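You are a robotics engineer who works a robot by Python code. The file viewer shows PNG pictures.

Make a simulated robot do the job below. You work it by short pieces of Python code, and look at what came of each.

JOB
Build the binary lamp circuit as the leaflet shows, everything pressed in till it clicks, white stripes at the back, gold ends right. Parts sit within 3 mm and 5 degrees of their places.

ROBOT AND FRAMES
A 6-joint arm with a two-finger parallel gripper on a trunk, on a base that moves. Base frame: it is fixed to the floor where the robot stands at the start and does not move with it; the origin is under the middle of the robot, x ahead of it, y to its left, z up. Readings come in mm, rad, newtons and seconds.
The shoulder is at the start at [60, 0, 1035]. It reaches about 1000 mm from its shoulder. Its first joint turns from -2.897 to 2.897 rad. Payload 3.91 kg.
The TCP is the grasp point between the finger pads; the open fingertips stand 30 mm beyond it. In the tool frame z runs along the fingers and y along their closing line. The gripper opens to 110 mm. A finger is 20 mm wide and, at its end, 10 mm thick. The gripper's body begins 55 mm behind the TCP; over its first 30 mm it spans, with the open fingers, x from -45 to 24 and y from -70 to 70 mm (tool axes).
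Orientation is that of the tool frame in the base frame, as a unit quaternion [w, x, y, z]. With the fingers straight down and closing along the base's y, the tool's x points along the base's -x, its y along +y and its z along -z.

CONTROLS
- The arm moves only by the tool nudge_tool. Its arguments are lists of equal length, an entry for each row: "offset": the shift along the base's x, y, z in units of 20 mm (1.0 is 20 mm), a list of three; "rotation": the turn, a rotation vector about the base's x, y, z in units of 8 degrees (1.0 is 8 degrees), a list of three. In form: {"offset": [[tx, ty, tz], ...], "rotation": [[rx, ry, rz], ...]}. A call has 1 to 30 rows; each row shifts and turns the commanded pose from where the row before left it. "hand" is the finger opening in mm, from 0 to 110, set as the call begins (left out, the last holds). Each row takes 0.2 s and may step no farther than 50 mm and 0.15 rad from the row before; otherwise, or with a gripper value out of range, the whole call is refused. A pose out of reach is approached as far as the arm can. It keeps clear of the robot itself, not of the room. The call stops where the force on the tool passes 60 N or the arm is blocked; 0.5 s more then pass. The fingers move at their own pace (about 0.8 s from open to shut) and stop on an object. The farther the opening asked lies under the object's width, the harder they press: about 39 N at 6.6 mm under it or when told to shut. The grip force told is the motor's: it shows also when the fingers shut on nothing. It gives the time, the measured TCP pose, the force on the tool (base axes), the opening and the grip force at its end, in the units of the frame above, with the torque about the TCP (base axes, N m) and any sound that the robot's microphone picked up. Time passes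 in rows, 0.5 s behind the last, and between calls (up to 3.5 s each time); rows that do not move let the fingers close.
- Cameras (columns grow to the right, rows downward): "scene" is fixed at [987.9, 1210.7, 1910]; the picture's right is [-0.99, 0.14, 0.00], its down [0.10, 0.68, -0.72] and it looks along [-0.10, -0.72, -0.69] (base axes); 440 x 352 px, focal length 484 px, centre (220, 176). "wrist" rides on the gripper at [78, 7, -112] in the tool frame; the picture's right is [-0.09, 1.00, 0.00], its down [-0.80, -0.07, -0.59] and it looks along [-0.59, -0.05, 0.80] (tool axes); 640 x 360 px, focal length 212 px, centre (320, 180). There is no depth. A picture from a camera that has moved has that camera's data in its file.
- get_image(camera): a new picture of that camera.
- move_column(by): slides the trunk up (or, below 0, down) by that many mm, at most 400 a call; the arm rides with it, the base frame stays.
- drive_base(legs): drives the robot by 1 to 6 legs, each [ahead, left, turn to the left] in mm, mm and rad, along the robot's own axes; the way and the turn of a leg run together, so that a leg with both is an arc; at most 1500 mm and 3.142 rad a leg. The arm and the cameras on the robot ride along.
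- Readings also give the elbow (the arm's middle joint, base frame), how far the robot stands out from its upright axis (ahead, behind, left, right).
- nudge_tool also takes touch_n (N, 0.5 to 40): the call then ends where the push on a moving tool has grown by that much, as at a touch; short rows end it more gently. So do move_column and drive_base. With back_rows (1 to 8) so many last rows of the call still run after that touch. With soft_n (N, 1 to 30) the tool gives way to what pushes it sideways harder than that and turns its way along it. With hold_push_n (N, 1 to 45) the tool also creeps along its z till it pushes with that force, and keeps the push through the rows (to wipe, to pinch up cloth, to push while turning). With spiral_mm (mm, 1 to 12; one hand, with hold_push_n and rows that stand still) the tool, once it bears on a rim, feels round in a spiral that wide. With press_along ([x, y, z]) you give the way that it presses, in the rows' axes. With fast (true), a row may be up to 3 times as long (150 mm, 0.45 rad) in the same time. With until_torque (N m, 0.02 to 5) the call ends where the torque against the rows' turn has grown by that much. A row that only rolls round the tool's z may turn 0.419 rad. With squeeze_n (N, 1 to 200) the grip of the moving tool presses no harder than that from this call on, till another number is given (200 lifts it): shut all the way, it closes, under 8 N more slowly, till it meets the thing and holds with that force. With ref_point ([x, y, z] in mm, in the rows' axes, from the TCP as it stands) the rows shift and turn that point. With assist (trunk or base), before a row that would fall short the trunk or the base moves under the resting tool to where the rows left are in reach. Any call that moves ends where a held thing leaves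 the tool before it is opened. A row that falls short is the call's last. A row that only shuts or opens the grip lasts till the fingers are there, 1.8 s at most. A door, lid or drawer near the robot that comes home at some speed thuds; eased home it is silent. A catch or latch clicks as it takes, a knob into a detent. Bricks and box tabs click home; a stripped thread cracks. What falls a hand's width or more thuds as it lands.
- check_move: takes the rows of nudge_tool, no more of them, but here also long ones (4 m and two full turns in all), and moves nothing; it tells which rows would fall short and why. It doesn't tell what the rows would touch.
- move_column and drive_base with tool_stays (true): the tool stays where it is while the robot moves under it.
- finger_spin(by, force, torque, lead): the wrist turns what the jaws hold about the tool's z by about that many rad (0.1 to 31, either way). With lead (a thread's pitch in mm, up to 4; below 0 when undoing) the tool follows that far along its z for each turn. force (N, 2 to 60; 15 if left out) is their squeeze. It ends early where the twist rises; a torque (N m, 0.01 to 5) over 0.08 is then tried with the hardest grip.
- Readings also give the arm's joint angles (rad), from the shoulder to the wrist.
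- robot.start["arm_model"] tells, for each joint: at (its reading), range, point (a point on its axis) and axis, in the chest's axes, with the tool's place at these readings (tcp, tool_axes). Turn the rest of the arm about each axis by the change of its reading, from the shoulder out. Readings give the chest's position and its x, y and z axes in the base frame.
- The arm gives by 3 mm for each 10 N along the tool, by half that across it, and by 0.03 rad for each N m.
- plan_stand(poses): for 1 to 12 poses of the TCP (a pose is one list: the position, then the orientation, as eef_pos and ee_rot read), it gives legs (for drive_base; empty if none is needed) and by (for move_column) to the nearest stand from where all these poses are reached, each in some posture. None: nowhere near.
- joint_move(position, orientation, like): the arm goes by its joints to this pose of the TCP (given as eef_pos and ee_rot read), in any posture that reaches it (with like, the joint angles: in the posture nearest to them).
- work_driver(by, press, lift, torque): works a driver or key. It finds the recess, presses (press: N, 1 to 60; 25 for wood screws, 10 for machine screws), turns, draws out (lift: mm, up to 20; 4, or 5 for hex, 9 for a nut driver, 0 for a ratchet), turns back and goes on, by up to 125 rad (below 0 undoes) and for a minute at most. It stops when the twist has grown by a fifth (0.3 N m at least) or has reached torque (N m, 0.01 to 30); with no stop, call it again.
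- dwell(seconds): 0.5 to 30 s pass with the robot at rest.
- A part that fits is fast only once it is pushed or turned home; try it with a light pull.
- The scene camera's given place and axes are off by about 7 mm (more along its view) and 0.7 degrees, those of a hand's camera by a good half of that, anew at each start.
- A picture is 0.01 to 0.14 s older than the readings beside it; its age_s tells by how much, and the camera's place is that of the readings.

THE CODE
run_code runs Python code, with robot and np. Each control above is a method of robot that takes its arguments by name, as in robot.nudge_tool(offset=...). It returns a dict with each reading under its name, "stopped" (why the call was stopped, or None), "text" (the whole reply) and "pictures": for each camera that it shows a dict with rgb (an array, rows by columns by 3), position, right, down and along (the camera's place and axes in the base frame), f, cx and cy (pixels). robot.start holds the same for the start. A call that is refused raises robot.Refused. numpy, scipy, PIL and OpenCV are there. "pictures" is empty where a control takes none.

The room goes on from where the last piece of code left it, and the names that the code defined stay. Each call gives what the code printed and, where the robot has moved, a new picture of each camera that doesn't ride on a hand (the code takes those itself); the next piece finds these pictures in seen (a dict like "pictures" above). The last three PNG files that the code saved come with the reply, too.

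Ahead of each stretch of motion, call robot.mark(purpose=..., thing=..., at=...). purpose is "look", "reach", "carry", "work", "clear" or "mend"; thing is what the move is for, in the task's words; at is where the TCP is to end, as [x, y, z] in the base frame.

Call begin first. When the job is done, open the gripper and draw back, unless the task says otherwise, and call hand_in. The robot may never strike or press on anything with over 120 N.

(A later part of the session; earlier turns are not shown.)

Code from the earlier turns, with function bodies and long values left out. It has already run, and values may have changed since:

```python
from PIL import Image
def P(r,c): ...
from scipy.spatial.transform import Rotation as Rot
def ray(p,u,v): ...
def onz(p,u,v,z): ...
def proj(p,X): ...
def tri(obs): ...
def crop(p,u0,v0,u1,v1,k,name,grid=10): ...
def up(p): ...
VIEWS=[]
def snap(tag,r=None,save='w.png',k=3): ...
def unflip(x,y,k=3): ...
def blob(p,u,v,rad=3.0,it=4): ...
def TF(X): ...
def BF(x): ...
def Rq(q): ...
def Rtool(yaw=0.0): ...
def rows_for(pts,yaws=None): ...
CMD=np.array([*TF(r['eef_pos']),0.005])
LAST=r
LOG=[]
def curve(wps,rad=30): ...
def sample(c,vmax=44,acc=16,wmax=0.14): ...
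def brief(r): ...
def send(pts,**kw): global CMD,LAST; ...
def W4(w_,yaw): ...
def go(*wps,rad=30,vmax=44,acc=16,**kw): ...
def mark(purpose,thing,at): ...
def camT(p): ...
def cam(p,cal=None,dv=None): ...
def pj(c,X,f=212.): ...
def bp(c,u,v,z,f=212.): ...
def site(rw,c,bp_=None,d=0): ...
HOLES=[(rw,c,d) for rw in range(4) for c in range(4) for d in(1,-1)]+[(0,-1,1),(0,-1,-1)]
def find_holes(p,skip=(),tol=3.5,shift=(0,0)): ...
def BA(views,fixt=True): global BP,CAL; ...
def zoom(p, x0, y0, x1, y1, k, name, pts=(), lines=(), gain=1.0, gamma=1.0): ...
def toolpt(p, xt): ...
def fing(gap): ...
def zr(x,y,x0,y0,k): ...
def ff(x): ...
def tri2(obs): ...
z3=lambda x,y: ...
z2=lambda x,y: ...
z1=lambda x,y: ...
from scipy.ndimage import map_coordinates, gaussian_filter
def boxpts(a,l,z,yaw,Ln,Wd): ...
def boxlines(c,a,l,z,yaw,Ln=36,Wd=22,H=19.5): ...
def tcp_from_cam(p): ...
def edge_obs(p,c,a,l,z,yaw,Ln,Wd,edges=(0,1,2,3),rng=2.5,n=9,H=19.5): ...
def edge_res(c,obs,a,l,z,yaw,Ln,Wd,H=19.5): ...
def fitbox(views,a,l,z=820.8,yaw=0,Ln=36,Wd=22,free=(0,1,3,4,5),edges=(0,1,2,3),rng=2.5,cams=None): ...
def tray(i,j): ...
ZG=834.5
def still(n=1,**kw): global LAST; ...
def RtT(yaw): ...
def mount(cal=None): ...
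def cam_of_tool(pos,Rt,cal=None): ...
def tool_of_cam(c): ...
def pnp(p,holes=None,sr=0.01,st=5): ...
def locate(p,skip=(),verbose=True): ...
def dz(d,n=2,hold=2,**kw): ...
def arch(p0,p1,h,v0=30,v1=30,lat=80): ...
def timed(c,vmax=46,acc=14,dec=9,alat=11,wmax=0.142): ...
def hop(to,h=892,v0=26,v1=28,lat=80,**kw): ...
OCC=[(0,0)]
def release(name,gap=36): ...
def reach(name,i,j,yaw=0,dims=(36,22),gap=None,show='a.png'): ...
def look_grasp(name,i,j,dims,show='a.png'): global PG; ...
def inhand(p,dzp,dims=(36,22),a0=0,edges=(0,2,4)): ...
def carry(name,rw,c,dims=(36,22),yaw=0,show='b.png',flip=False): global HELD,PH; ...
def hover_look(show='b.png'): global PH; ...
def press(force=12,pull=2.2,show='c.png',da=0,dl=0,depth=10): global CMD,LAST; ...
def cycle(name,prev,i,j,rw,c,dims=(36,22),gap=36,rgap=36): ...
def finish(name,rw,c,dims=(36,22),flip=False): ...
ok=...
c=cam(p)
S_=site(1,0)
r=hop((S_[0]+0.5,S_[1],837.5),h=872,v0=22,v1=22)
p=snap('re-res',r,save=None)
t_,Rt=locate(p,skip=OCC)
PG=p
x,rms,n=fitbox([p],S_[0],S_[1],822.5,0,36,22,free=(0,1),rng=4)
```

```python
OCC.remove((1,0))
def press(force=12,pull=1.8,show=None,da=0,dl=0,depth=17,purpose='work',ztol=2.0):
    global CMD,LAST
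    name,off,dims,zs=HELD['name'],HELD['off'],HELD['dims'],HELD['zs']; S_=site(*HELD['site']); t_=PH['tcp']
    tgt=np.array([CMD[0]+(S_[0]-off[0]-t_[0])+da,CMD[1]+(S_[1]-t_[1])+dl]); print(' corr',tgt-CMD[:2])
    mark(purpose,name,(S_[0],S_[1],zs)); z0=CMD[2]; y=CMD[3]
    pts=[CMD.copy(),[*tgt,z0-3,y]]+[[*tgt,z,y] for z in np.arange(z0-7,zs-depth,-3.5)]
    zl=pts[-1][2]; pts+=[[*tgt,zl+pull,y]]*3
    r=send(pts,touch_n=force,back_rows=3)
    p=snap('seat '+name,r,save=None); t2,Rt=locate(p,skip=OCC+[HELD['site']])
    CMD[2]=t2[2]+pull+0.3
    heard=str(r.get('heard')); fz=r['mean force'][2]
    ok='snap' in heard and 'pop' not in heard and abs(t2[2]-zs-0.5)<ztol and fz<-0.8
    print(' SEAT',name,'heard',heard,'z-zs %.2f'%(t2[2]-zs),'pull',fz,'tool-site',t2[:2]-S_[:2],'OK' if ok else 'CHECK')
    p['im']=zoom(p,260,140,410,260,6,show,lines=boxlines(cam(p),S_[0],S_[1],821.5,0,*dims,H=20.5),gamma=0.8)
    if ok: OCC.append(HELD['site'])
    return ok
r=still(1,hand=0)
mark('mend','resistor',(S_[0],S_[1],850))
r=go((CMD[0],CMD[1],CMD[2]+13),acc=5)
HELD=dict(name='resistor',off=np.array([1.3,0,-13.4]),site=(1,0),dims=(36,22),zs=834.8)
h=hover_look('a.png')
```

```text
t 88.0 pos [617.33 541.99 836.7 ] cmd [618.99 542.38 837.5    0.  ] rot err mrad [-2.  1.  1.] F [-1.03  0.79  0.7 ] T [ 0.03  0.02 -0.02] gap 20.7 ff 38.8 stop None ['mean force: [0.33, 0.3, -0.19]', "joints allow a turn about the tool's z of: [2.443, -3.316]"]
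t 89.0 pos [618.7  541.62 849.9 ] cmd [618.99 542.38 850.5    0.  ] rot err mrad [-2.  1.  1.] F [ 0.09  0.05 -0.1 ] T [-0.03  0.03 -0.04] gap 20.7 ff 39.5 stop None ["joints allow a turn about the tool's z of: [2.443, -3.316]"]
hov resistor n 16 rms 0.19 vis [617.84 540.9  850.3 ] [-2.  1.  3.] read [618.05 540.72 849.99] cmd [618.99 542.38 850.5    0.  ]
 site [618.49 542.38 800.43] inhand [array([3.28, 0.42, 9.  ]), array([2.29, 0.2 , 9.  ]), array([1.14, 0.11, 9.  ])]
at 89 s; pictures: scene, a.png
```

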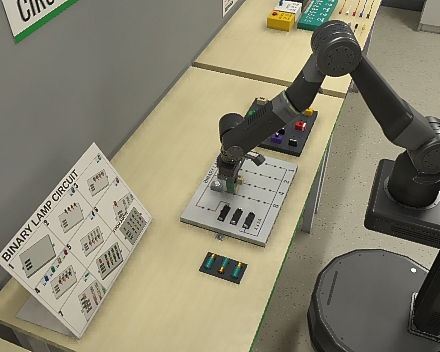

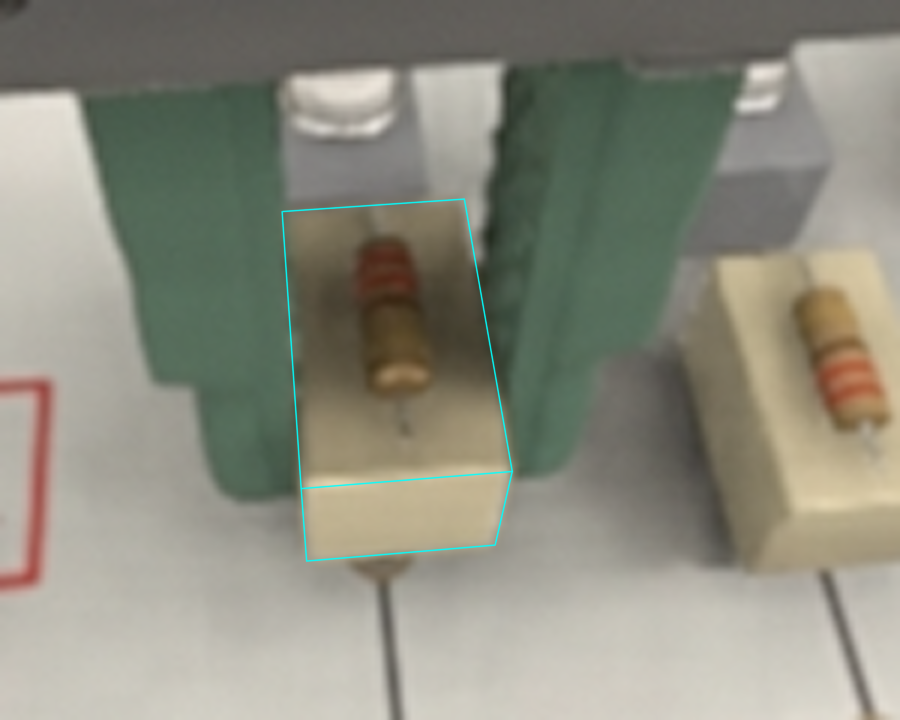

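```python
ok=press(show='a.png',purpose='mend',dl=-0.4)
```

```text
corr [-0.65  1.08]
t 91.6 pos [618.87 542.52 835.2 ] cmd [618.34 543.46 820.8    0.  ] rot err mrad [-5.  3.  1.] F [ 0.72 -0.85 -3.6 ] T [-0.07 -0.02  0.  ] gap 20.7 ff 39.2 stop None ['mean force: [0.37, -1.5, -3.16]', "joints allow a turn about the tool's z of: [2.443, -3.316]", 'a touch in row 7; it went on from row 10', 'heard: snap']
seat resistor n 14 rms 0.21 vis [617.23 542.45 834.67] [-5.  1.  3.] read [617.09 543.6  834.01] cmd [618.34 543.46 820.8    0.  ]
 SEAT resistor heard snap z-zs -0.13 pull -3.16 tool-site [-1.25  0.07] OK
at 92 s; pictures: scene, a.png
```

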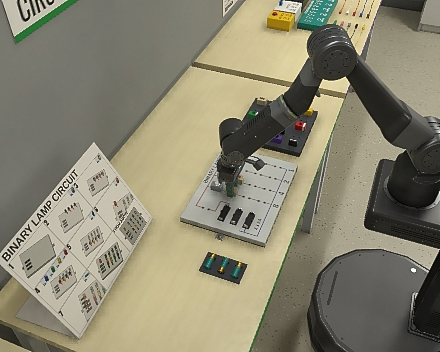

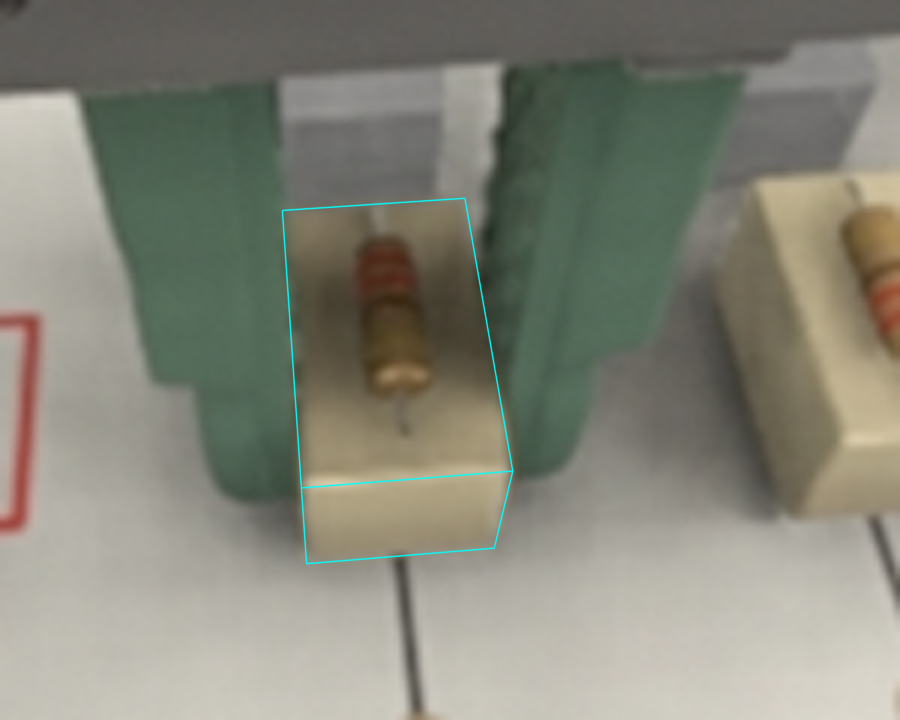

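```python
class Halt(Exception): pass
def release(name,gap=36,ease=1.6):
    mark('clear',name,(CMD[0],CMD[1],CMD[2]+45))
    r=dz(-ease,1,3,hand=gap)
    if 'heard' in r: raise Halt('sound on release: %s'%r['heard'])
    if r['finger_gap']<gap-4: r=still(1)
    return r
ok=cycle('resistor','resistor',2,3,1,2)
if ok: ok=cycle('resistor','resistor',3,4,1,3)
```

```text
t 92.6 pos [617.56 542.   835.  ] cmd [618.34 543.46 835.17   0.  ] rot err mrad [-7.  4.  1.] F [-0.2  -0.46 -0.6 ] T [ 0.04 -0.01 -0.02] gap 35.8 ff 0.0 stop None ['mean force: [0.07, -0.15, 0.14]', "joints allow a turn about the tool's z of: [2.443, -3.316]"]
t 97.2 pos [622.58  93.26 834.  ] cmd [622.8  94.  834.5   0. ] rot err mrad [-5.  3. -1.] F [0.51 0.52 0.3 ] T [-0.02 -0.02  0.  ] gap 35.8 ff 0.0 stop None ["joints allow a turn about the tool's z of: [3.316, -2.618]"]
at resistor n 0 rms -1.00 vis [622.7   93.96 832.76] [-3.  2.  3.] read [622.7   93.96 832.76] cmd [622.8  94.  834.5   0. ]
 part [621.75  93.73] rms 0.16 36 part-tcp [ -0.96  -0.23 -13.36]
t 98.0 pos [622.63  93.18 834.  ] cmd [622.8  94.  834.5   0. ] rot err mrad [-3.  3. -1.] F [ 0.39 -0.47 -0.3 ] T [ 0.01 -0.03 -0.01] gap 20.6 ff 38.8 stop None ['mean force: [-0.34, -0.22, -0.11]', "joints allow a turn about the tool's z of: [3.316, -2.618]"]
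grip resistor n 0 rms -1.00 vis [622.75  93.81 832.78] [-2.  3.  4.] read [622.75  93.81 832.78] cmd [622.8  94.  834.5   0. ]
 held [ -0.98  -0.16 -13.38] seat z 834.8839219492085
t 102.0 pos [618.02 426.28 851.8 ] cmd [619.57 428.67 851.88   0.  ] rot err mrad [-3.  3. -1.] F [-0.09 -0.05 -0.4 ] T [0.02 0.01 0.02] gap 20.6 ff 38.9 stop None ["joints allow a turn about the tool's z of: [2.793, -3.142]"]
hov resistor n 12 rms 0.26 vis [618.03 427.05 851.68] [-5.  3.  3.] read [618.18 427.2  851.34] cmd [619.57 428.67 851.88   0.  ]
 site [618.29 428.67 800.43] inhand [array([-2.03,  0.21,  9.  ]), array([-0.24,  0.23,  9.  ]), array([-1.41,  0.14,  9.  ])]
 corr [0.94 1.62]
t 104.6 pos [620.45 428.48 836.6 ] cmd [620.51 430.28 823.18   0.  ] rot err mrad [-5.  5.  1.] F [-2.17  1.98 -5.  ] T [ 0.08 -0.04  0.01] gap 20.6 ff 39.0 stop None ['mean force: [-2.04, 2.95, -4.12]', "joints allow a turn about the tool's z of: [2.793, -3.142]", 'a touch in row 7; it went on from row 10', 'heard: snap']
seat resistor n 11 rms 0.22 vis [619.29 428.74 835.61] [-3.  4.  2.] read [620.1  427.92 835.77] cmd [620.51 430.28 823.18   0.  ]
 SEAT resistor heard snap z-zs 0.73 pull -4.12 tool-site [1.   0.07] OK
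t 105.5 pos [620.23 427.66 838.4 ] cmd [620.51 430.28 837.11   0.  ] rot err mrad [-2. -1.  1.] F [-0.29  0.3  -0.7 ] T [-0.    0.04  0.04] gap 35.9 ff 0.2 stop None ['mean force: [0.28, -0.21, 0.14]', "joints allow a turn about the tool's z of: [2.793, -3.142]"]
t 109.9 pos [683.09  45.09 836.5 ] cmd [682.85  44.   834.5    0.  ] rot err mrad [-2. -1.  1.] F [ 0.15 -0.26  0.3 ] T [-0.02  0.03 -0.01] gap 35.9 ff 0.1 stop None ["joints allow a turn about the tool's z of: [3.316, -2.443]"]
at resistor n 0 rms -1.00 vis [683.39  44.75 836.94] [ 1. -4.  3.] read [683.39  44.75 836.94] cmd [682.85  44.   834.5    0.  ]
 part [683.17  42.57] rms 0.55 33 part-tcp [ -0.22  -2.18 -17.54]
t 110.7 pos [683.24  44.02 837.1 ] cmd [682.85  44.   834.5    0.  ] rot err mrad [-2. -1.  1.] F [ 0.18 -1.51  1.7 ] T [-0.07  0.03 -0.02] gap 20.8 ff 38.7 stop None ['mean force: [-0.04, -0.56, 0.4]', "joints allow a turn about the tool's z of: [3.316, -2.443]"]
grip resistor n 0 rms -1.00 vis [683.42  44.13 836.52] [ 2. -2.  1.] read [683.42  44.13 836.52] cmd [682.85  44.   834.5    0.  ]
 held [ -0.23  -1.87 -17.12] seat z 838.618324331025
t 114.6 pos [616.5  371.67 855.3 ] cmd [618.73 371.81 855.62   0.  ] rot err mrad [-2. -1.  1.] F [-0.21  0.57  0.  ] T [ 0.   -0.01 -0.03] gap 20.8 ff 38.6 stop None ["joints allow a turn about the tool's z of: [2.793, -3.142]"]
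hov resistor n 10 rms 0.17 vis [617.26 371.05 854.39] [ 1. -1.  2.] read [618.29 370.93 853.94] cmd [618.73 371.81 855.62   0.  ]
 site [618.19 371.81 800.43] inhand [array([-1.62,  0.33,  9.  ]), array([-0.03,  0.33,  9.  ]), array([-1.14,  0.15,  9.  ])]
 corr [0.87 0.76]
t 116.4 pos [619.86 372.45 857.2 ] cmd [619.6  372.57 826.92   0.  ] rot err mrad [-2. -1.  1.] F [-0.37  0.25  0.  ] T [-0.02 -0.01  0.  ] gap 20.8 ff 38.8 stop None ['mean force: [-0.06, 0.21, -0.37]', "joints allow a turn about the tool's z of: [2.793, -3.142]", 'a touch in row 3; it went on from row 10']
seat resistor n 9 rms 0.32 vis [618.71 372.23 856.73] [ 1. -1.  1.] read [618.31 373.66 857.09] cmd [619.6  372.57 826.92   0.  ]
 SEAT resistor heard None z-zs 18.12 pull -0.37 tool-site [0.52 0.43] CHECK
at 116 s; pictures: scene, cyc_1_2.png, cyc_1_3.png
```

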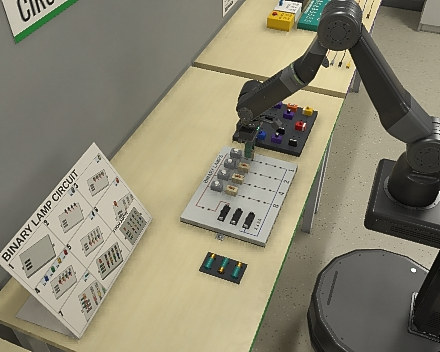

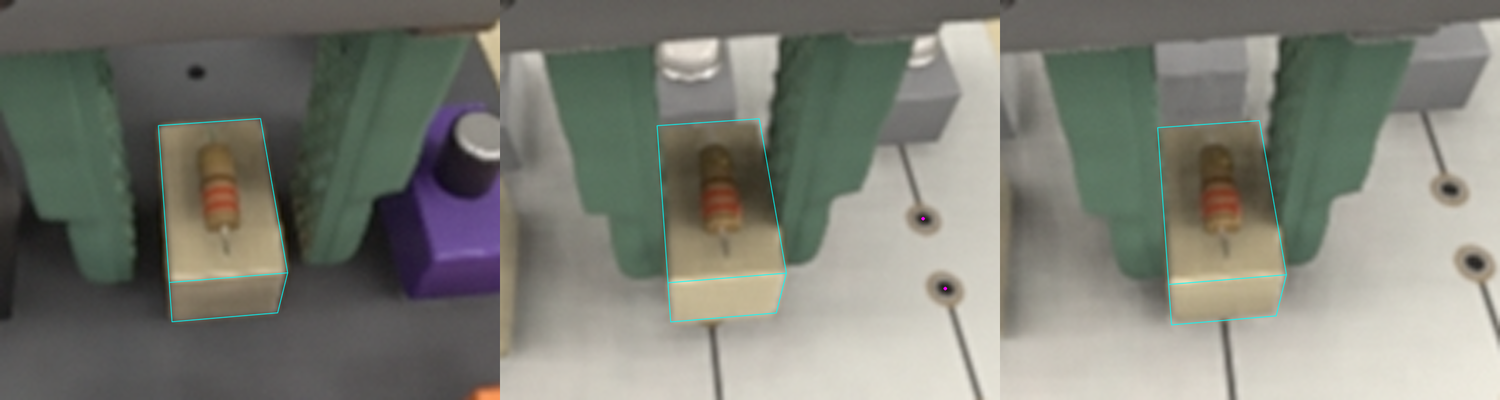

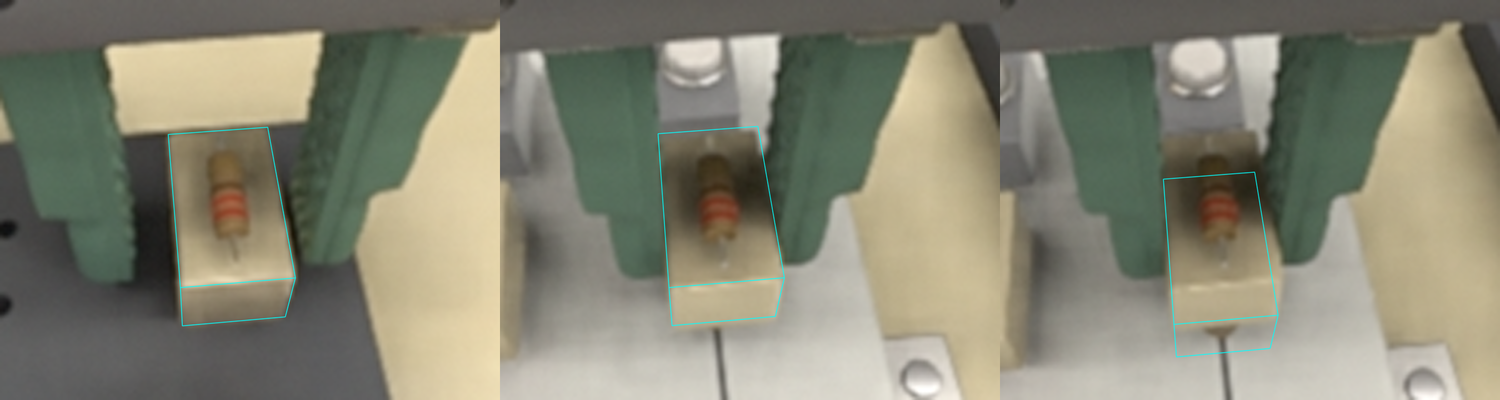

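```python
HELD['off'][0]=-0.9
h=hover_look('a.png')
print([(hh,np.round(np.array([u_,v_])-pj(cam(h),site(hh[0],hh[1],d=hh[2])),2)) for hh,u_,v_ in h['holes']])
zoom(h,150,130,440,360,5,'b.png',pts=[(u_,v_) for _,u_,v_ in h['holes']],gamma=0.8)
```

```text
hov resistor n 9 rms 0.32 vis [618.71 372.24 856.74] [ 1. -1.  1.] read [618.31 373.66 857.09] cmd [619.6  372.57 859.83   0.  ]
 site [618.19 371.81 800.43] inhand [array([0.64, 0.47, 9.  ]), array([-0.05,  0.26,  9.  ]), array([-1.15,  0.12,  9.  ])]
[((2, 0, 1), array([ 0.15, -0.14])), ((2, 1, 1), array([ 0.03, -0.27])), ((2, 1, -1), array([-0.  ,  0.25])), ((2, 2, 1), array([-0.01, -0.31])), ((2, 2, -1), array([0.02, 0.94])), ((2, 3, 1), array([-0.06, -0.39])), ((2, 3, -1), array([-0.02,  1.  ])), ((0, -1, 1), array([-0.07, -0.01])), ((0, -1, -1), array([-0.02,  0.05]))]
at 116 s; pictures: a.png, b.png
```

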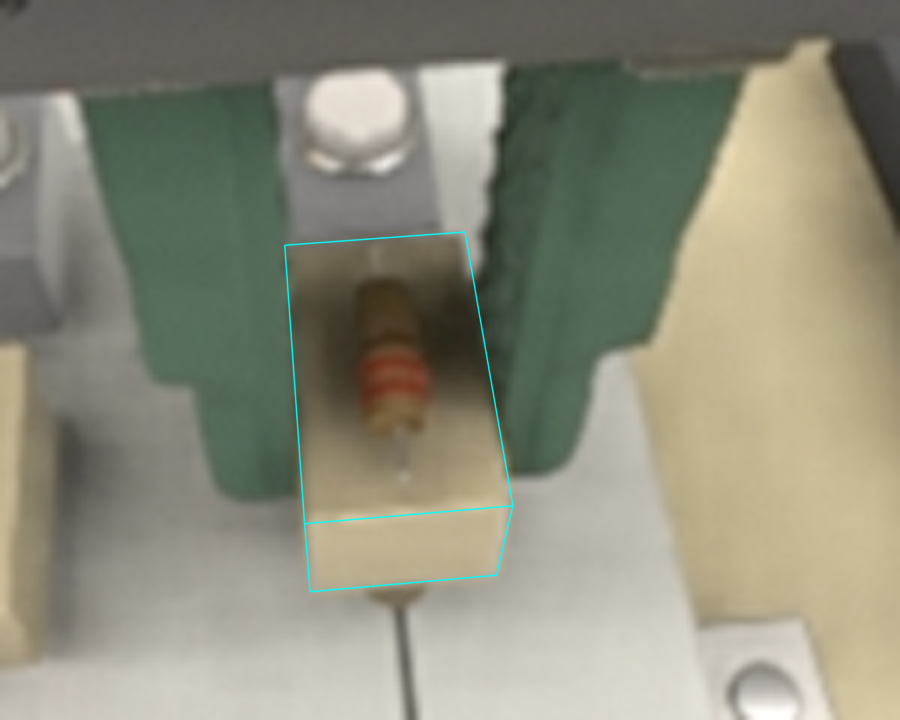

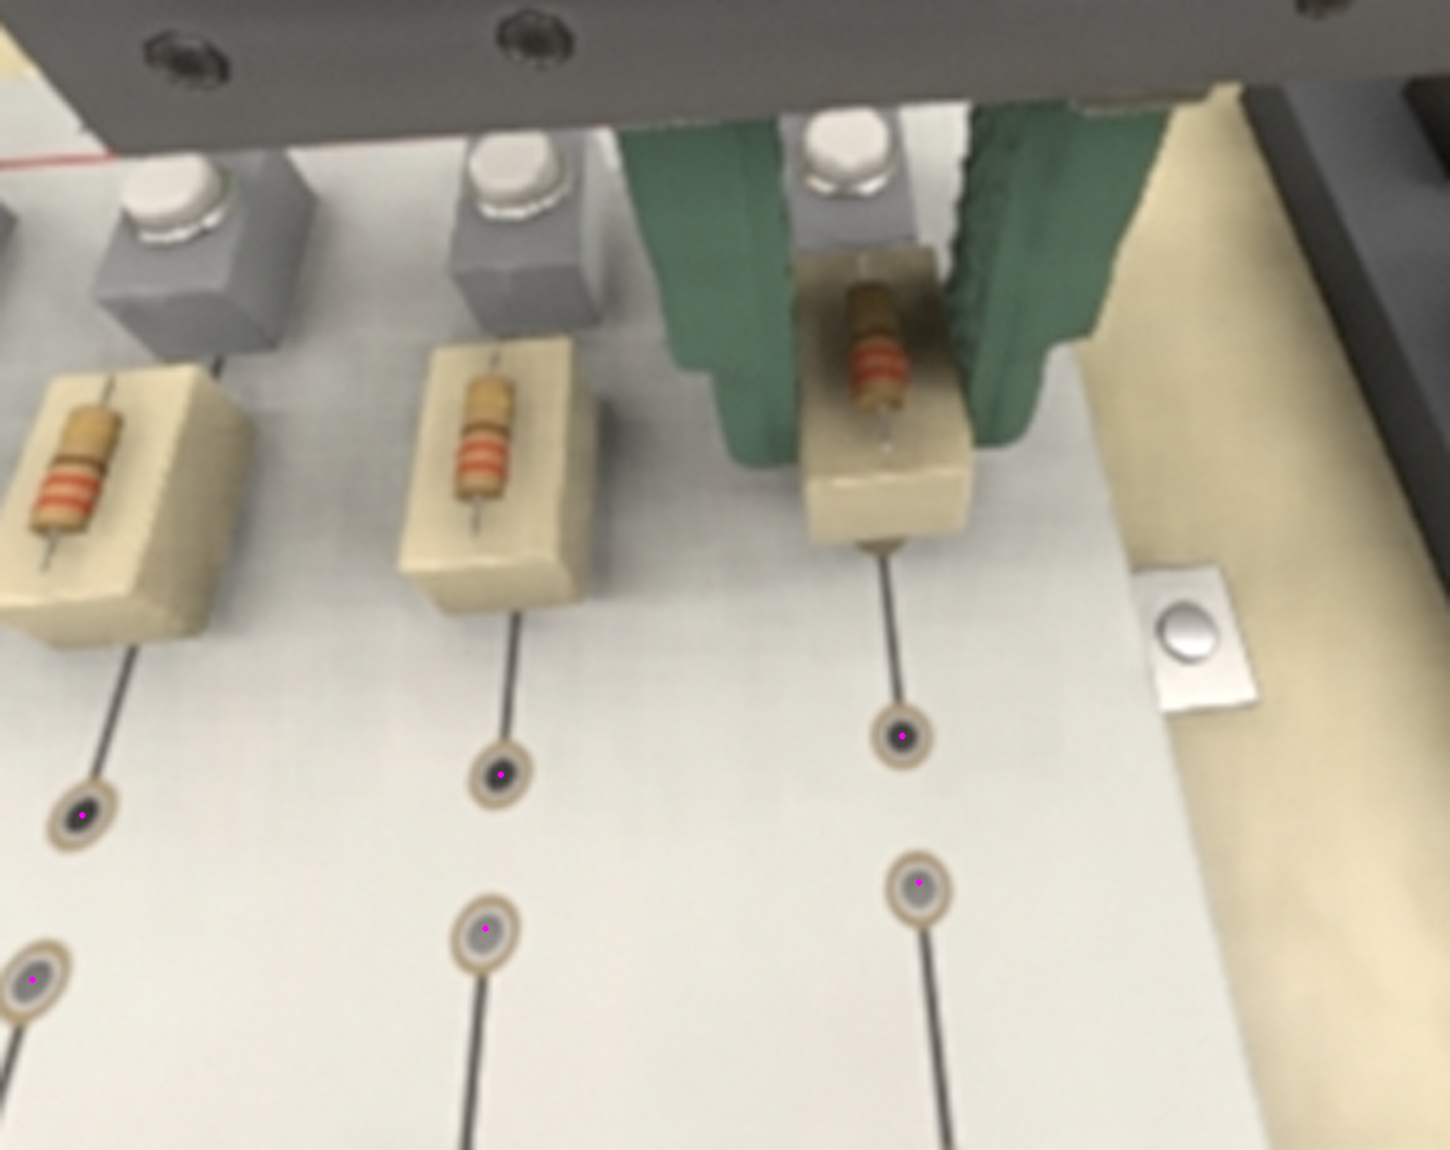

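```python
CMD[2]=856.9
gx=np.arange(-8,8.01,0.33); GX,GY=np.meshgrid(gx,gx,indexing='ij')
def ring(p,c,X,img):
    Q=pj(c,np.stack([X[0]+GX,X[1]+GY,np.full_like(GX,X[2])],-1))
    if Q[...,0].min()<-2 or Q[...,0].max()>642 or Q[...,1].min()<-2 or Q[...,1].max()>362: return None
    pa=np.stack([map_coordinates(img[...,k],[Q[...,1]-0.5,Q[...,0]-0.5],order=1,mode='nearest') for k in range(3)],-1)
    x=np.zeros(2)
    for it in range(5):
        rr=np.hypot(GX-x[0],GY-x[1]); out=(rr>5.8)&(rr<7.5); bg=np.median(pa[out],0)
        ch=(pa[...,0]/bg[0]-pa[...,2]/bg[2]); w_=np.clip(ch-0.03,0,None)*np.clip(6-rr,0,1)
        if w_.sum()<1e-3: return None
        x=np.array([(w_*GX).sum(),(w_*GY).sum()])/w_.sum()
    if bg.mean()<120 or np.mean(np.abs(pa[out]/bg-1).max(1)>0.15)>0.16 or np.hypot(*x)>2.5: return None
    sect=[ch[(rr>2.5)&(rr<4.6)&(np.cos(np.arctan2(GY-x[1],GX-x[0])-a_)>0.7)].mean() for a_ in np.arange(8)*np.pi/4]
    if min(sect)<0.04 or min(sect)<0.45*max(sect): return None
    return X+[x[0],x[1],0]
def find_rings(p,skip=()):
    c=cam(p); img=p['rgb'].astype(float); res=[]
    for h in HOLES:
        if h[:2] in skip or h[1]<0: continue
        X=site(h[0],h[1],d=h[2])
        if (X-c[0])@c[1][:,2]<20: continue
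        q=ring(p,c,X,img)
        if q is not None: res.append((h,*pj(c,q)))
    return res
def locate(p,skip=(),verbose=True):
    p['dv']=np.zeros(6)
    p['holes']=find_holes(p,skip=skip,tol=6)
    if len(p['holes'])>=4: pnp(p,sr=0.002,st=1.0)
    hb=find_holes(p,skip=skip,tol=1.5); hr=find_rings(p,skip)
    have={h for h,_,_ in hr}
    p['holes']=hr+[q for q in hb if q[0] not in have and (q[0][1]<0 or np.linalg.norm(site(*q[0][:2])-cam(p)[0])>200)]
    if len(p['holes'])>=3: dv,rms,sd=pnp(p,sr=0.002,st=1.0)
    else: p['dv']=np.zeros(6);rms=-1
    t_,Rt=tool_of_cam(cam(p)); p['tcp']=t_;p['Rt']=Rt;p.setdefault('cmd',CMD.copy());p['skip']=list(skip)
    if verbose: print(p['tag'],'n',len(p['holes']),len(hr),'rms %.2f'%rms,'vis',t_,(Rot.from_matrix(Rt@RtT(p['cmd'][3]).T).as_rotvec()*1000).round(0),'read',tcp_from_cam(p)[0],'cmd',p['cmd'])
    return t_,Rt
use=[v for v in VIEWS if v['tag'] in('afterdrive','mid','overtray','preG1','atG1','hovG1','touchG1') or v['tag'].startswith(('hov ','seat '))]
for v in use: locate(v,verbose=False)
BA(use[:-1])
for v in use: locate(v)
print([(hh,np.round(np.array([u_,v_])-pj(cam(h),site(hh[0],hh[1],d=hh[2])),2)) for hh,u_,v_ in h['holes']])
```

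```text
cal mrad [10.7  -5.06  1.61] sd [0.74 0.84 1.04]
board [668.54 542.39 799.62  -0.    56.87  49.98   9.68  90.09] -2.1212384898998278 sd [0.26 0.23 0.24 0.   0.06 0.06 0.01 0.13] rms 0.8325987343748767
afterdrive [ 1.59 -0.08  0.39] [-0.1   0.13  0.1 ]
mid [0.34 0.4  0.31] [ 0.12 -0.03 -0.08]
overtray [-0.93 -1.22  0.45] [ 0.11 -1.04 -0.38]
preG1 [ 1.38 -0.11 -0.34] [-0.03  0.02  0.36]
atG1 [-1.34 -0.98 -0.2 ] [ 0.13  0.79 -0.29]
hovG1 [ 1.89 -0.44 -0.82] [ 0.69  0.35 -0.91]
touchG1 [ 1.39  0.46 -0.  ] [-0.21  0.07 -0.38]
hov grey push button [-0.66 -0.4  -1.23] [ 0.43 -0.65  1.25]
seat grey push button [-0.94  0.18  0.37] [ 0.19 -0.2   1.72]
hov grey push button [0.62 0.19 1.78] [1.08 0.24 0.04]
seat grey push button [-1.81  1.    0.26] [ 0.26  0.27 -0.09]
hov grey push button [-0.27  0.86 -0.05] [-0.44 -0.69  0.3 ]
seat grey push button [-0.74  0.41 -0.47] [-0.22 -0.01  0.62]
hov resistor [-1.15 -2.2   1.32] [ 0.14 -0.24 -0.08]
seat resistor [0.88 0.69 0.24] [-0.47 -1.91 -0.04]
hov resistor [ 0.79 -0.54 -0.37] [-0.99  0.06 -1.03]
seat resistor [ 0.08  0.47 -0.13] [-0.49  0.38 -0.47]
hov resistor [ 0.63 -1.24 -1.25] [-0.18  0.58  0.01]
seat resistor [ 0.3  -0.34  0.23] [ 0.28 -0.75  0.45]
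hov resistor [-1.06  0.77 -0.22] [0.2  0.26 0.25]
seat resistor [ 0.03  1.99 -0.23] [-0.45  1.06 -0.11]
hov resistor [-0.24  1.67  0.11] [-0.55  0.29  0.25]
seat resistor [-0.63 -1.11 -0.19] [ 0.52 -1.17 -0.49]
afterdrive n 32 0 rms 0.05 vis [ 499.    612.24 1136.07] [-0.  0.  5.] read [ 499.15  611.81 1135.97] cmd [619.6  372.57 856.9    0.  ]
mid n 26 24 rms 0.09 vis [ 502.06  429.95 1010.3 ] [-2.  3.  7.] read [ 501.94  429.95 1010.43] cmd [ 503  430 1010    0]
overtray n 30 23 rms 0.15 vis [502.56 232.04 923.28] [-1.  4. -2.] read [502.25 233.17 923.71] cmd [501 235 925   0]
preG1 n 21 14 rms 0.19 vis [502.71 194.17 868.58] [ 3. -2. -2.] read [502.76 194.09 868.08] cmd [502.8 194.7 868.    0. ]
atG1 n 16 9 rms 0.14 vis [503.93 192.39 834.78] [ 2. -3. -1.] read [503.61 191.56 835.19] cmd [502.7 194.4 834.5   0. ]
hovG1 n 18 15 rms 0.21 vis [669.66 541.84 856.84] [-2.  2. -1.] read [668.91 541.34 857.79] cmd [669.1  542.69 857.     0.  ]
touchG1 n 16 14 rms 0.15 vis [669.18 542.66 836.01] [-2. -0. -1.] read [669.45 542.44 836.44] cmd [669.25 543.47 832.     0.  ]
hov grey push button n 15 13 rms 0.17 vis [667.44 485.62 856.15] [-2.  3. -1.] read [666.94 486.46 854.87] cmd [668.17 485.44 855.47   0.  ]
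seat grey push button n 14 12 rms 0.15 vis [667.93 485.65 838.44] [-0.  7. -1.] read [667.74 485.93 836.72] cmd [669.15 485.54 833.17   0.  ]
hov grey push button n 12 10 rms 0.14 vis [666.94 428.93 854.66] [-1.  3. -1.] read [665.83 428.49 854.65] cmd [667.44 428.58 853.65   0.  ]
seat grey push button n 12 10 rms 0.15 vis [666.8  428.69 836.91] [ 2.  5. -1.] read [666.63 428.6  837.05] cmd [668.19 428.46 824.95   0.  ]
hov grey push button n 8 8 rms 0.08 vis [666.94 370.97 851.02] [ 2.  6. -1.] read [667.51 371.72 850.74] cmd [669.58 371.72 851.18   0.  ]
seat grey push button n 7 7 rms 0.07 vis [669.36 371.72 835.24] [ 5.  4. -4.] read [669.65 371.84 834.56] cmd [672.14 372.65 822.48   0.  ]
hov resistor n 18 16 rms 0.18 vis [616.23 542.35 850.93] [-1.  1. -3.] read [615.84 542.62 850.83] cmd [618.23 542.38 852.71   0.  ]
seat resistor n 15 14 rms 0.22 vis [617.3  542.84 836.37] [-2.  5. -4.] read [617.86 544.64 836.46] cmd [619.78 542.76 824.01   0.  ]
hov resistor n 15 13 rms 0.21 vis [616.87 485.8  851.57] [-1.  2.  3.] read [617.84 485.67 852.57] cmd [618.47 485.52 852.21   0.  ]
seat resistor n 14 12 rms 0.18 vis [617.02 485.86 836.49] [-0. -0.  2.] read [617.57 485.47 837.  ] cmd [619.66 485.63 823.51   0.  ]
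hov resistor n 16 13 rms 0.24 vis [617.98 541.29 850.08] [-2. -1.  3.] read [618.05 540.72 849.99] cmd [618.99 542.38 850.5    0.  ]
seat resistor n 13 12 rms 0.15 vis [617.42 542.89 834.51] [-4.  2.  3.] read [617.09 543.6  834.01] cmd [618.34 543.46 820.8    0.  ]
hov resistor n 12 10 rms 0.15 vis [618.3  427.34 851.56] [-4.  3.  3.] read [618.18 427.2  851.34] cmd [619.57 428.67 851.88   0.  ]
seat resistor n 12 10 rms 0.15 vis [619.41 428.99 835.56] [-3.  4.  3.] read [620.1  427.92 835.77] cmd [620.51 430.28 823.18   0.  ]
hov resistor n 10 8 rms 0.09 vis [617.5  371.23 854.2 ] [2. 0. 2.] read [618.29 370.93 853.94] cmd [618.73 371.81 855.62   0.  ]
seat resistor n 10 8 rms 0.10 vis [619.01 372.38 856.52] [ 2. -0.  2.] read [618.31 373.66 857.09] cmd [619.6  372.57 826.92   0.  ]
hov resistor n 10 8 rms 0.11 vis [619.04 372.38 856.58] [ 2. -0.  2.] read [618.31 373.66 857.09] cmd [619.6  372.57 859.83   0.  ]
[((2, 0, 1), array([-0.01,  0.08])), ((2, 0, -1), array([-0.12,  0.09])), ((2, 1, 1), array([0.04, 0.14])), ((2, 1, -1), array([ 0.13, -0.06])), ((2, 2, 1), array([-0.06,  0.01])), ((2, 2, -1), array([ 0.08, -0.05])), ((2, 3, 1), array([-0.03, -0.01])), ((2, 3, -1), array([-0.07, -0.07])), ((0, -1, 1), array([ 0.11, -0.31])), ((0, -1, -1), array([-0.  ,  0.03]))]
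at 116 s; pictures: none, as the robot has not moved
```

```python
HELD['off'][0]=-0.83; HELD['zs']=839.2; PH=h
ok=press(show='a.png')
```

```text
corr [-0.01 -0.49]
t 119.2 pos [618.68 371.08 839.7 ] cmd [619.59 372.08 827.2    0.  ] rot err mrad [8. 0. 1.] F [ 0.43  1.06 -4.6 ] T [ 0.17 -0.   -0.01] gap 20.7 ff 39.1 stop None ['mean force: [0.66, -0.26, -3.54]', "joints allow a turn about the tool's z of: [2.793, -3.142]", 'a touch in row 8; it went on from row 10', 'heard: snap']
seat resistor n 9 8 rms 0.10 vis [619.27 371.74 838.59] [ 7. -0.  1.] read [619.31 373.04 838.69] cmd [619.59 372.08 827.2    0.  ]
 SEAT resistor heard snap z-zs -0.61 pull -3.54 tool-site [ 1.07 -0.15] OK
at 119 s; pictures: scene, a.png
```

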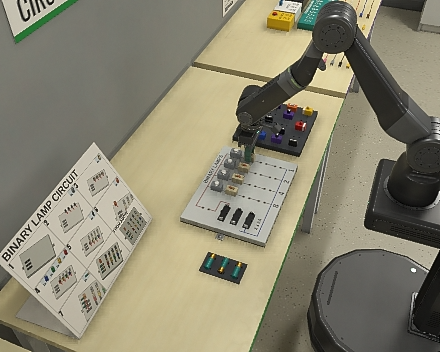

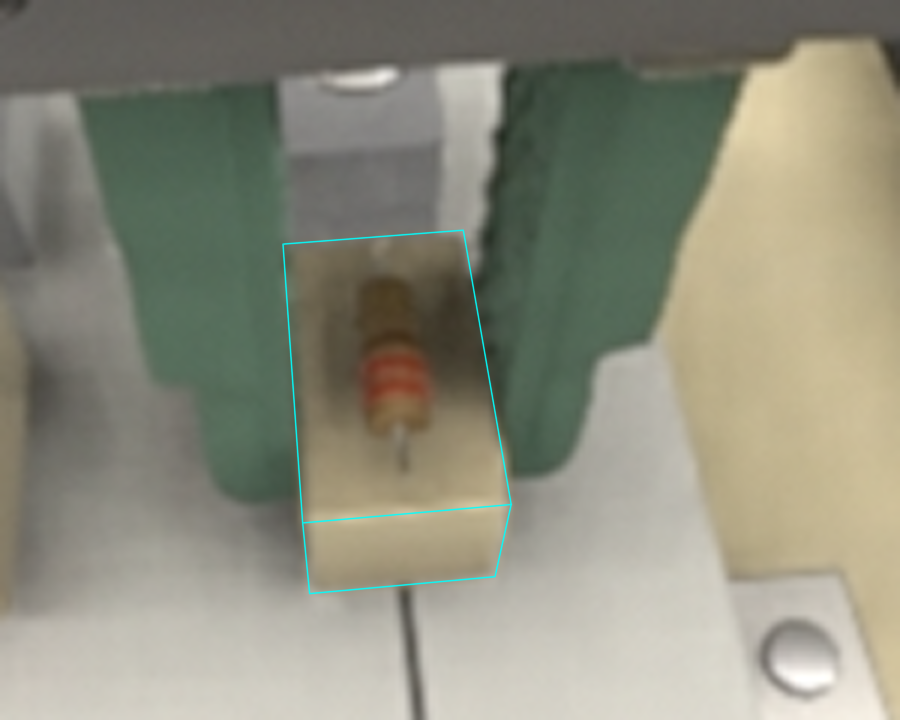

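```python
ZT=819.0; ZS=821.0
def look_grasp(name,i,j,dims,show='a.png',edges=(1,3,4)):
    global PG
    xy=tray(i,j)
    p=snap('at '+name,LAST,save=None); t_,Rt=locate(p,skip=OCC); PG=p
    x,rms,n=fitbox([p],*xy,ZT,CMD[3],*dims,free=(0,1),rng=4,edges=edges)
    p['part']=x; print(' part',x[:2],'grid',xy,'rms %.2f'%rms,n,'part-tcp',x[:3]-t_)
    p['im']=zoom(p,260,140,410,260,6,show,lines=boxlines(cam(p),*x[:4],*dims),gamma=0.8)
    return p
def carry(name,rw,c,dims=(36,22),yaw=0,show='b.png',flip=False):
    global HELD,PH
    r=still(1,hand=0)
    p=snap('grip '+name,r,save=None); t_,Rt=locate(p,skip=OCC)
    off=PG['part'][:3]-(t_+PG['tcp'])/2; off[2]=PG['part'][2]-t_[2]
    if flip: off[0]=-off[0]
    HELD=dict(name=name,off=off,site=(rw,c),dims=dims,zs=ZS+0.4-off[2]); print(' held',off,'seat z',HELD['zs'])
    if r['finger_gap']<dims[1]-4 or r['finger_gap']>dims[1]+1.5: raise Halt('bad grip')
    S_=site(rw,c); mark('carry',name,(S_[0],S_[1],HELD['zs']))
    r=hop((S_[0]-off[0]+0.7,S_[1]+0.4,HELD['zs']+23,yaw),h=896,v0=24,v1=12)
    if 'heard' in r or r['stopped']: raise Halt('carry')
    p=hover_look(show)
    e4,rms,n=inhand(p,off[2],dims,off[0],(4,))
    if n>=5 and abs(e4-off[0])<1.6: off[0]=0.7*e4+0.3*off[0]+0.3
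    else: print(' edge not trusted')
    return p
def finish(name,rw,c,dims=(36,22),flip=False):
    p=PG; h=carry(name,rw,c,dims,show=None,flip=flip)
    if len(h['holes'])<3 or np.linalg.norm(h['tcp'][:2]-site(rw,c)[:2])>5.5:
        Image.fromarray(VIEWS[-1]['rgb'][::-1,::-1]).save('a.png'); print('HALT at hover'); return False
    ok=press(pull=1.8,depth=17,show=None)
    Image.fromarray(np.hstack([p['im'],h['im'],VIEWS[-1]['im']])).resize((1500,400),Image.LANCZOS).save('cyc_%d_%d.png'%(rw,c))
    return ok
pts=timed(arch(CMD,[*tray(0,2),ZG,-np.pi],888,26,30)); print(len(pts))
off,rot=rows_for(pts[::2,:3],pts[::2,3]); print(robot.check_move(offset=off.tolist(),rotation=rot.tolist())['text'])
release('resistor')
p=reach('red lamp',0,2,yaw=-np.pi)
```

```text
31
every row is in reach
t 120.1 pos [620.03 372.55 838.2 ] cmd [619.59 372.08 839.09   0.  ] rot err mrad [-1. -2.  1.] F [-0.4  -0.11  0.5 ] T [ 0.01 -0.02  0.01] gap 35.8 ff 0.0 stop None ['mean force: [0.3, -0.21, -0.31]', "joints allow a turn about the tool's z of: [2.793, -3.142]"]
t 127.1 pos [502.71 143.22 837.  ] cmd [502.7  144.   834.5   -3.14] rot err mrad [ 0.  0. -1.] F [-0.42 -0.47  0.4 ] T [ 0.    0.01 -0.02] gap 35.8 ff 0.0 stop None ["joints allow a turn about the tool's z of: [0.175, -5.76]"]
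at red lamp n 0 0 rms -1.00 vis [502.92 143.14 836.24] [0. 3. 2.] read [502.92 143.14 836.24] cmd [502.7  144.   834.5   -3.14]
 part [503.4  143.34] grid [502.7 144. ] rms 0.23 27 part-tcp [  0.49   0.2  -17.24]
at 127 s; pictures: scene, a.png
```

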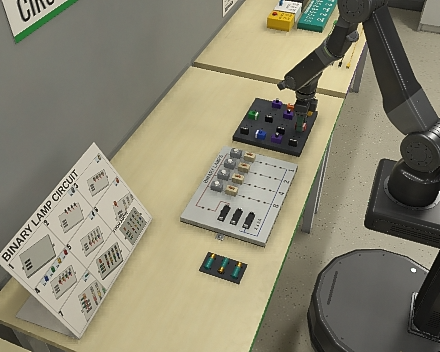

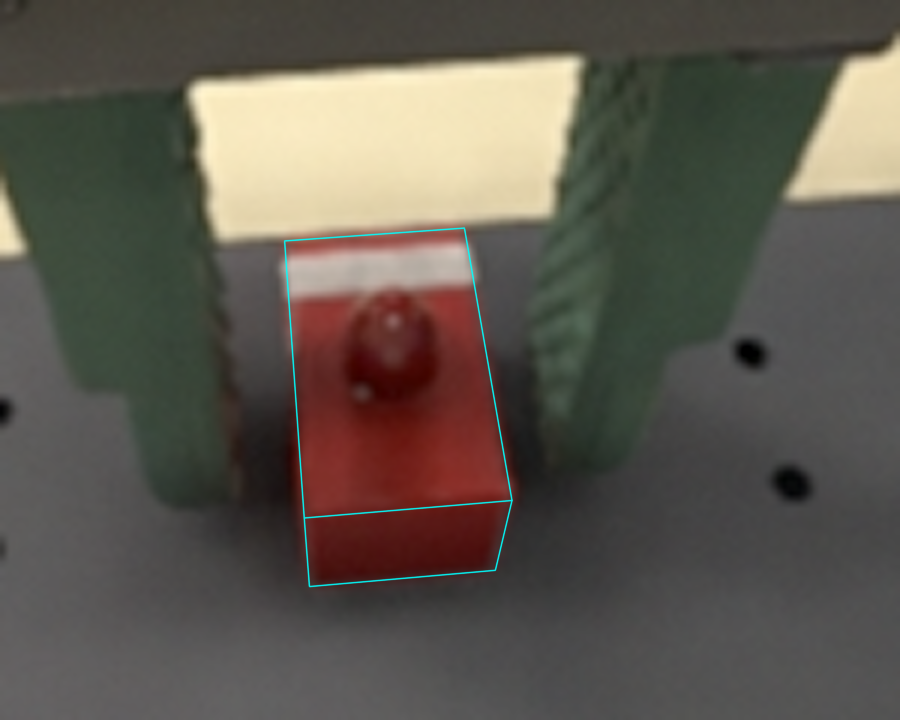

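```python
def plan_hop(p0,p1,h,v0,v1,lat=80):
    p0=np.array(p0,float);p1=np.array(p1,float); dy=p1[3]-p0[3]
    c=arch(p0,np.r_[p1[:3],p0[3]],h,v0,v1,lat)
    if abs(dy)<0.05: return timed(arch(p0,p1,h,v0,v1,lat))
    best=None
    for vm in np.arange(46,6,-0.5):
        q=timed(c,vmax=vm); n=len(q)-1
        lat0=np.linalg.norm(q[:,:2]-p0[:2],axis=1);lat1=np.linalg.norm(q[:,:2]-p1[:2],axis=1)
        okk=np.where(((q[:,2]>=p0[2]+v0-1)|(lat0>30))&((q[:,2]>=p1[2]+v1-1)|(lat1>30)))[0]; i0,i1=okk[0],okk[-1]
        w_=np.zeros(n); w_[i0:i1]=1; w_[i0]=w_[i1-1]=0.55
        if abs(dy)/w_.sum()<=0.148:
            q[:,3]=p0[3]+dy*np.r_[0,np.cumsum(w_)]/w_.sum(); return q
    raise Halt('no plan')
def hop(to,h=892,v0=26,v1=28,lat=80,**kw):
    q=plan_hop(CMD,W4(to,CMD[3]),h,v0,v1,lat); print(' rows',len(q)-1)
    return send(q,**kw)
q=plan_hop(CMD,[*site(2,0)[:2],861,0],896,24,12); print(len(q)-1); print(q[[0,1,2,3,4,5,-5,-4,-3,-2,-1]])
if len(q)<=31: ok=finish('red lamp',2,0,flip=True)
```

```text
27
[[502.7  144.   834.5   -3.14]
 [502.7  144.   843.14  -3.14]
 [502.72 144.13 861.28  -3.14]
 [503.77 150.45 876.86  -3.06]
 [506.21 165.26 887.32  -2.92]
 [509.11 182.77 892.64  -2.78]
 [563.52 511.95 892.73  -0.22]
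 [566.43 529.59 887.88  -0.08]
 [568.34 541.14 878.81   0.  ]
 [568.58 542.6  866.77   0.  ]
 [568.58 542.6  861.     0.  ]]
t 127.9 pos [500.66 142.97 836.4 ] cmd [502.7  144.   834.5   -3.14] rot err mrad [ 1.  2. -1.] F [-0.26 -0.15 -0.1 ] T [0.02 0.03 0.05] gap 20.8 ff 39.1 stop None ['mean force: [0.16, 0.19, 0.11]', "joints allow a turn about the tool's z of: [0.175, -5.76]"]
grip red lamp n 1 1 rms -1.00 vis [501.9  142.33 834.77] [1. 3. 2.] read [501.9  142.33 834.77] cmd [502.7  144.   834.5   -3.14]
 held [ -1.     0.6  -15.77] seat z 837.1712426124105
 rows 27
t 134.2 pos [569.61 541.58 862.  ] cmd [570.28 543.   860.17   0.  ] rot err mrad [-1.  2. -3.] F [-1.02 -0.24 -0.7 ] T [0.   0.01 0.  ] gap 20.8 ff 38.8 stop None ["joints allow a turn about the tool's z of: [2.443, -3.491]"]
hov red lamp n 14 14 rms 0.11 vis [569.77 541.74 860.42] [ 1.  3. -3.] read [569.92 542.65 860.98] cmd [570.28 543.   860.17   0.  ]
 site [568.58 542.6  799.62] inhand [array([-1.98,  0.02,  9.  ]), array([-0.16,  0.57,  9.  ]), array([-1.44,  0.26,  9.  ])]
 corr [-0.18  0.86]
t 136.4 pos [570.34 542.11 855.7 ] cmd [570.1  543.86 823.47   0.  ] rot err mrad [-2.  1. -3.] F [-0.22 -0.01  0.  ] T [0.   0.01 0.01] gap 20.8 ff 39.2 stop None ['mean force: [0.05, -0.24, -0.01]', "joints allow a turn about the tool's z of: [2.443, -3.491]", 'a touch in row 4; it went on from row 12']
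seat red lamp n 14 14 rms 0.14 vis [569.43 542.25 853.64] [-1.  2. -3.] read [569.68 543.58 853.98] cmd [570.1  543.86 823.47   0.  ]
 SEAT red lamp heard None z-zs 16.47 pull -0.01 tool-site [ 0.85 -0.35] CHECK
at 136 s; pictures: scene, cyc_2_0.png
```

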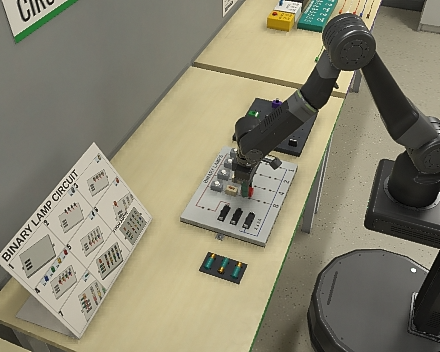

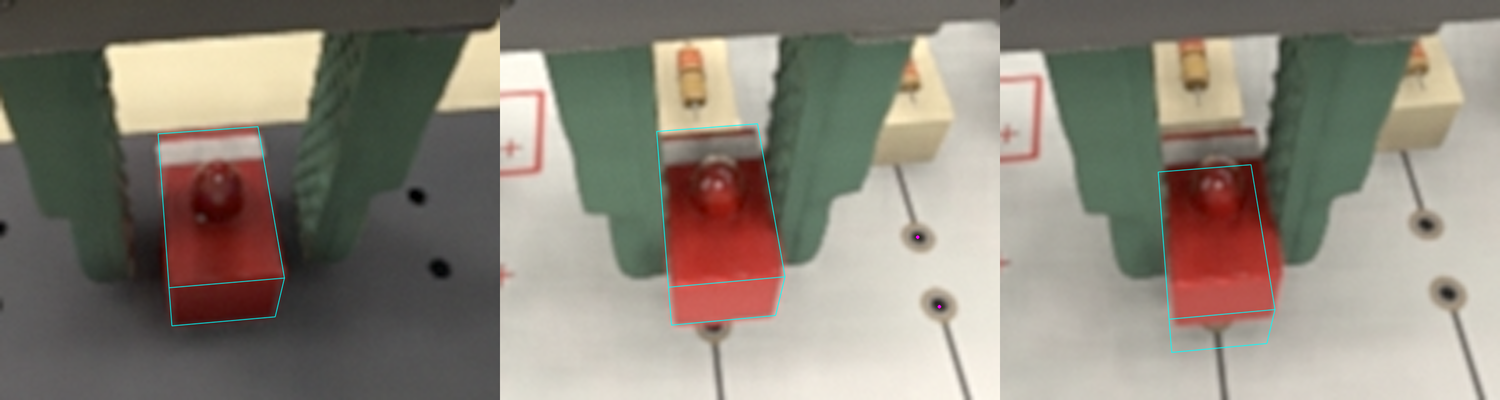

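```python
CMD[2]=854.0
S_=site(2,0); mark('work','red lamp',(S_[0],S_[1],838))
r=still(3,hold_push_n=14,spiral_mm=3); print(r['text'])
p=snap('spiral red',r,save=None); t_,Rt=locate(p,skip=OCC+[(2,0)]); print(t_-S_)
zoom(p,260,140,410,260,6,'a.png',lines=boxlines(cam(p),S_[0],S_[1],ZS,0,H=20.5),gamma=0.8)
```

```text
t 140.0 pos [571.08 542.42 837.4 ] cmd [570.1  543.86 854.     0.  ] rot err mrad [-3. -5. -5.] F [-1.12 -2.26  2.1 ] T [-0.03 -0.03  0.03] gap 20.8 ff 38.9 stop stopped in row 3: it sank and bears again, or is held from two sides; the commanded pose is now the measured one ['mean force: [1.63, 0.2, 3.86]', "joints allow a turn about the tool's z of: [2.443, -3.491]", 'the tool went since the first touch: [0.3, 0.1, -0.8]', 'heard: snap', 'stopped in row 3: it sank and bears again, or is held from two sides; the commanded pose is now the measured one']
clock: 140.0
eef_pos: [765.3, 186.2, 837.4]
ee_rot: [0.002, 0.26, 0.966, -0.002]
contact_force: [-2.1, -1.4, 2.1]
mean force: [1.63, 0.2, 3.86]
ft_torque: [-0.04, -0.01, 0.03]
finger_gap: 20.8
finger_force: 38.9
joint angles: [-0.463, 0.871, 0.0, 1.564, -0.005, 0.703, 0.473]
elbow: [568.2, 264.7, 1349.5]
joints allow a turn about the tool's z of: [2.443, -3.491]
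the tool went since the first touch: [0.3, 0.1, -0.8]
trunk travel left (down, up): [-450.0, 90.0]
robot x, y, heading: [224.9, 310.0, -0.516]
stands out: [579.0, 280.0, 280.0, 280.0]
chest position: [224.0, 309.2, 1035.1]
chest axes: [[0.8693, -0.4943, -0.0009], [0.4943, 0.8693, -0.0006], [0.0011, 0.0001, 1.0]]
heard: snap
stopped in row 3: it sank and bears again, or is held from two sides; the commanded pose is now the measured one
spiral red n 14 14 rms 0.15 vis [569.75 542.72 837.22] [-0. -3. -3.] read [569.44 544.11 836.09] cmd [570.1  543.86 854.     0.  ]
[ 1.17  0.12 37.6 ]
at 140 s; pictures: scene, a.png
```

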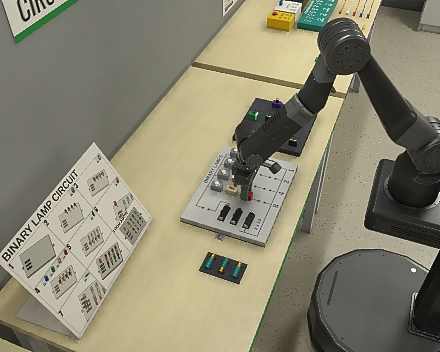

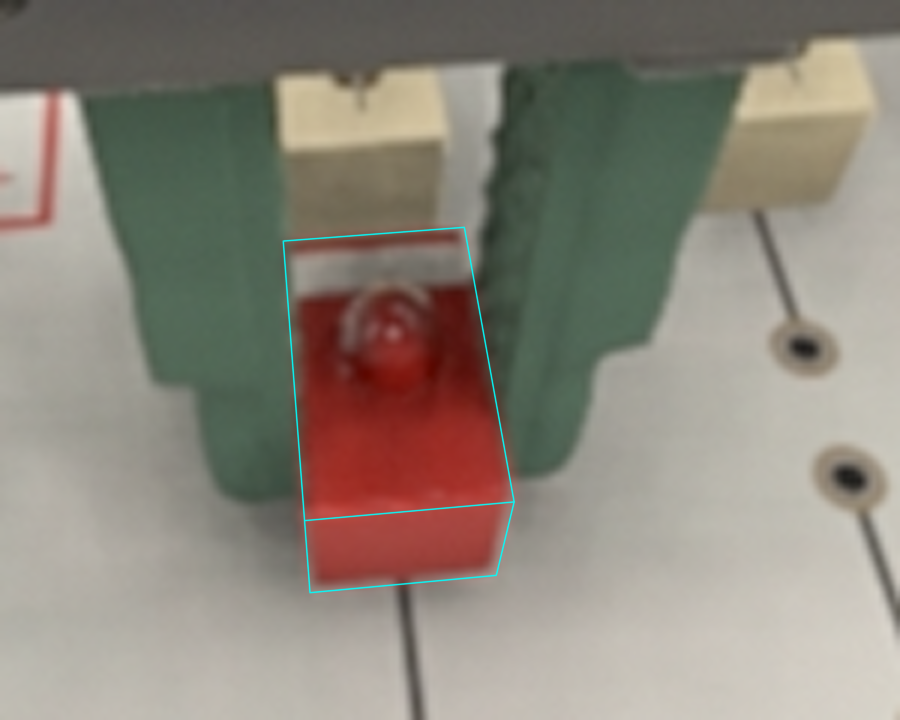

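```python
PEND=np.zeros(3)
def send(pts,**kw):
    global CMD,LAST,PEND
    pts=np.asarray(pts,float)
    for i in range(0,len(pts)-1,30):
        seg=pts[i:i+31]; off,rot=rows_for(seg[:,:3],seg[:,3])
        if len(off)>=10 and not any(k in kw for k in('touch_n','hold_push_n')) and np.any(PEND):
            rot[3:-3]+=BF(PEND)/np.radians(8)/(len(off)-6); PEND=np.zeros(3)
        r=robot.nudge_tool(offset=off.tolist(),rotation=rot.tolist(),**kw); kw.pop('hand',None)
        CMD=seg[-1].copy(); LAST=r; LOG.append(r)
        if r['stopped']: break
    brief(r); return r
def resync(p):
    global PEND
    CMD[:3]=p['tcp']; PEND=-Rot.from_matrix(p['Rt']@RtT(CMD[3]).T).as_rotvec()
resync(p)
r=dz(2.2,1,2)
p=snap('pull red',r,save=None); t_,Rt=locate(p,skip=OCC+[(2,0)])
```

```text
t 140.6 pos [571.08 542.42 837.5 ] cmd [569.75 542.72 839.42   0.  ] rot err mrad [-1. -2. -5.] F [ 0.35 -1.41 -3.7 ] T [-0.03 -0.04 -0.01] gap 20.8 ff 39.2 stop None ['mean force: [-0.37, -0.23, -3.26]', "joints allow a turn about the tool's z of: [2.443, -3.491]"]
pull red n 14 14 rms 0.14 vis [569.77 542.72 837.25] [-1. -3. -3.] read [569.41 544.16 836.11] cmd [569.75 542.72 839.42   0.  ]
at 141 s; pictures: scene
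```

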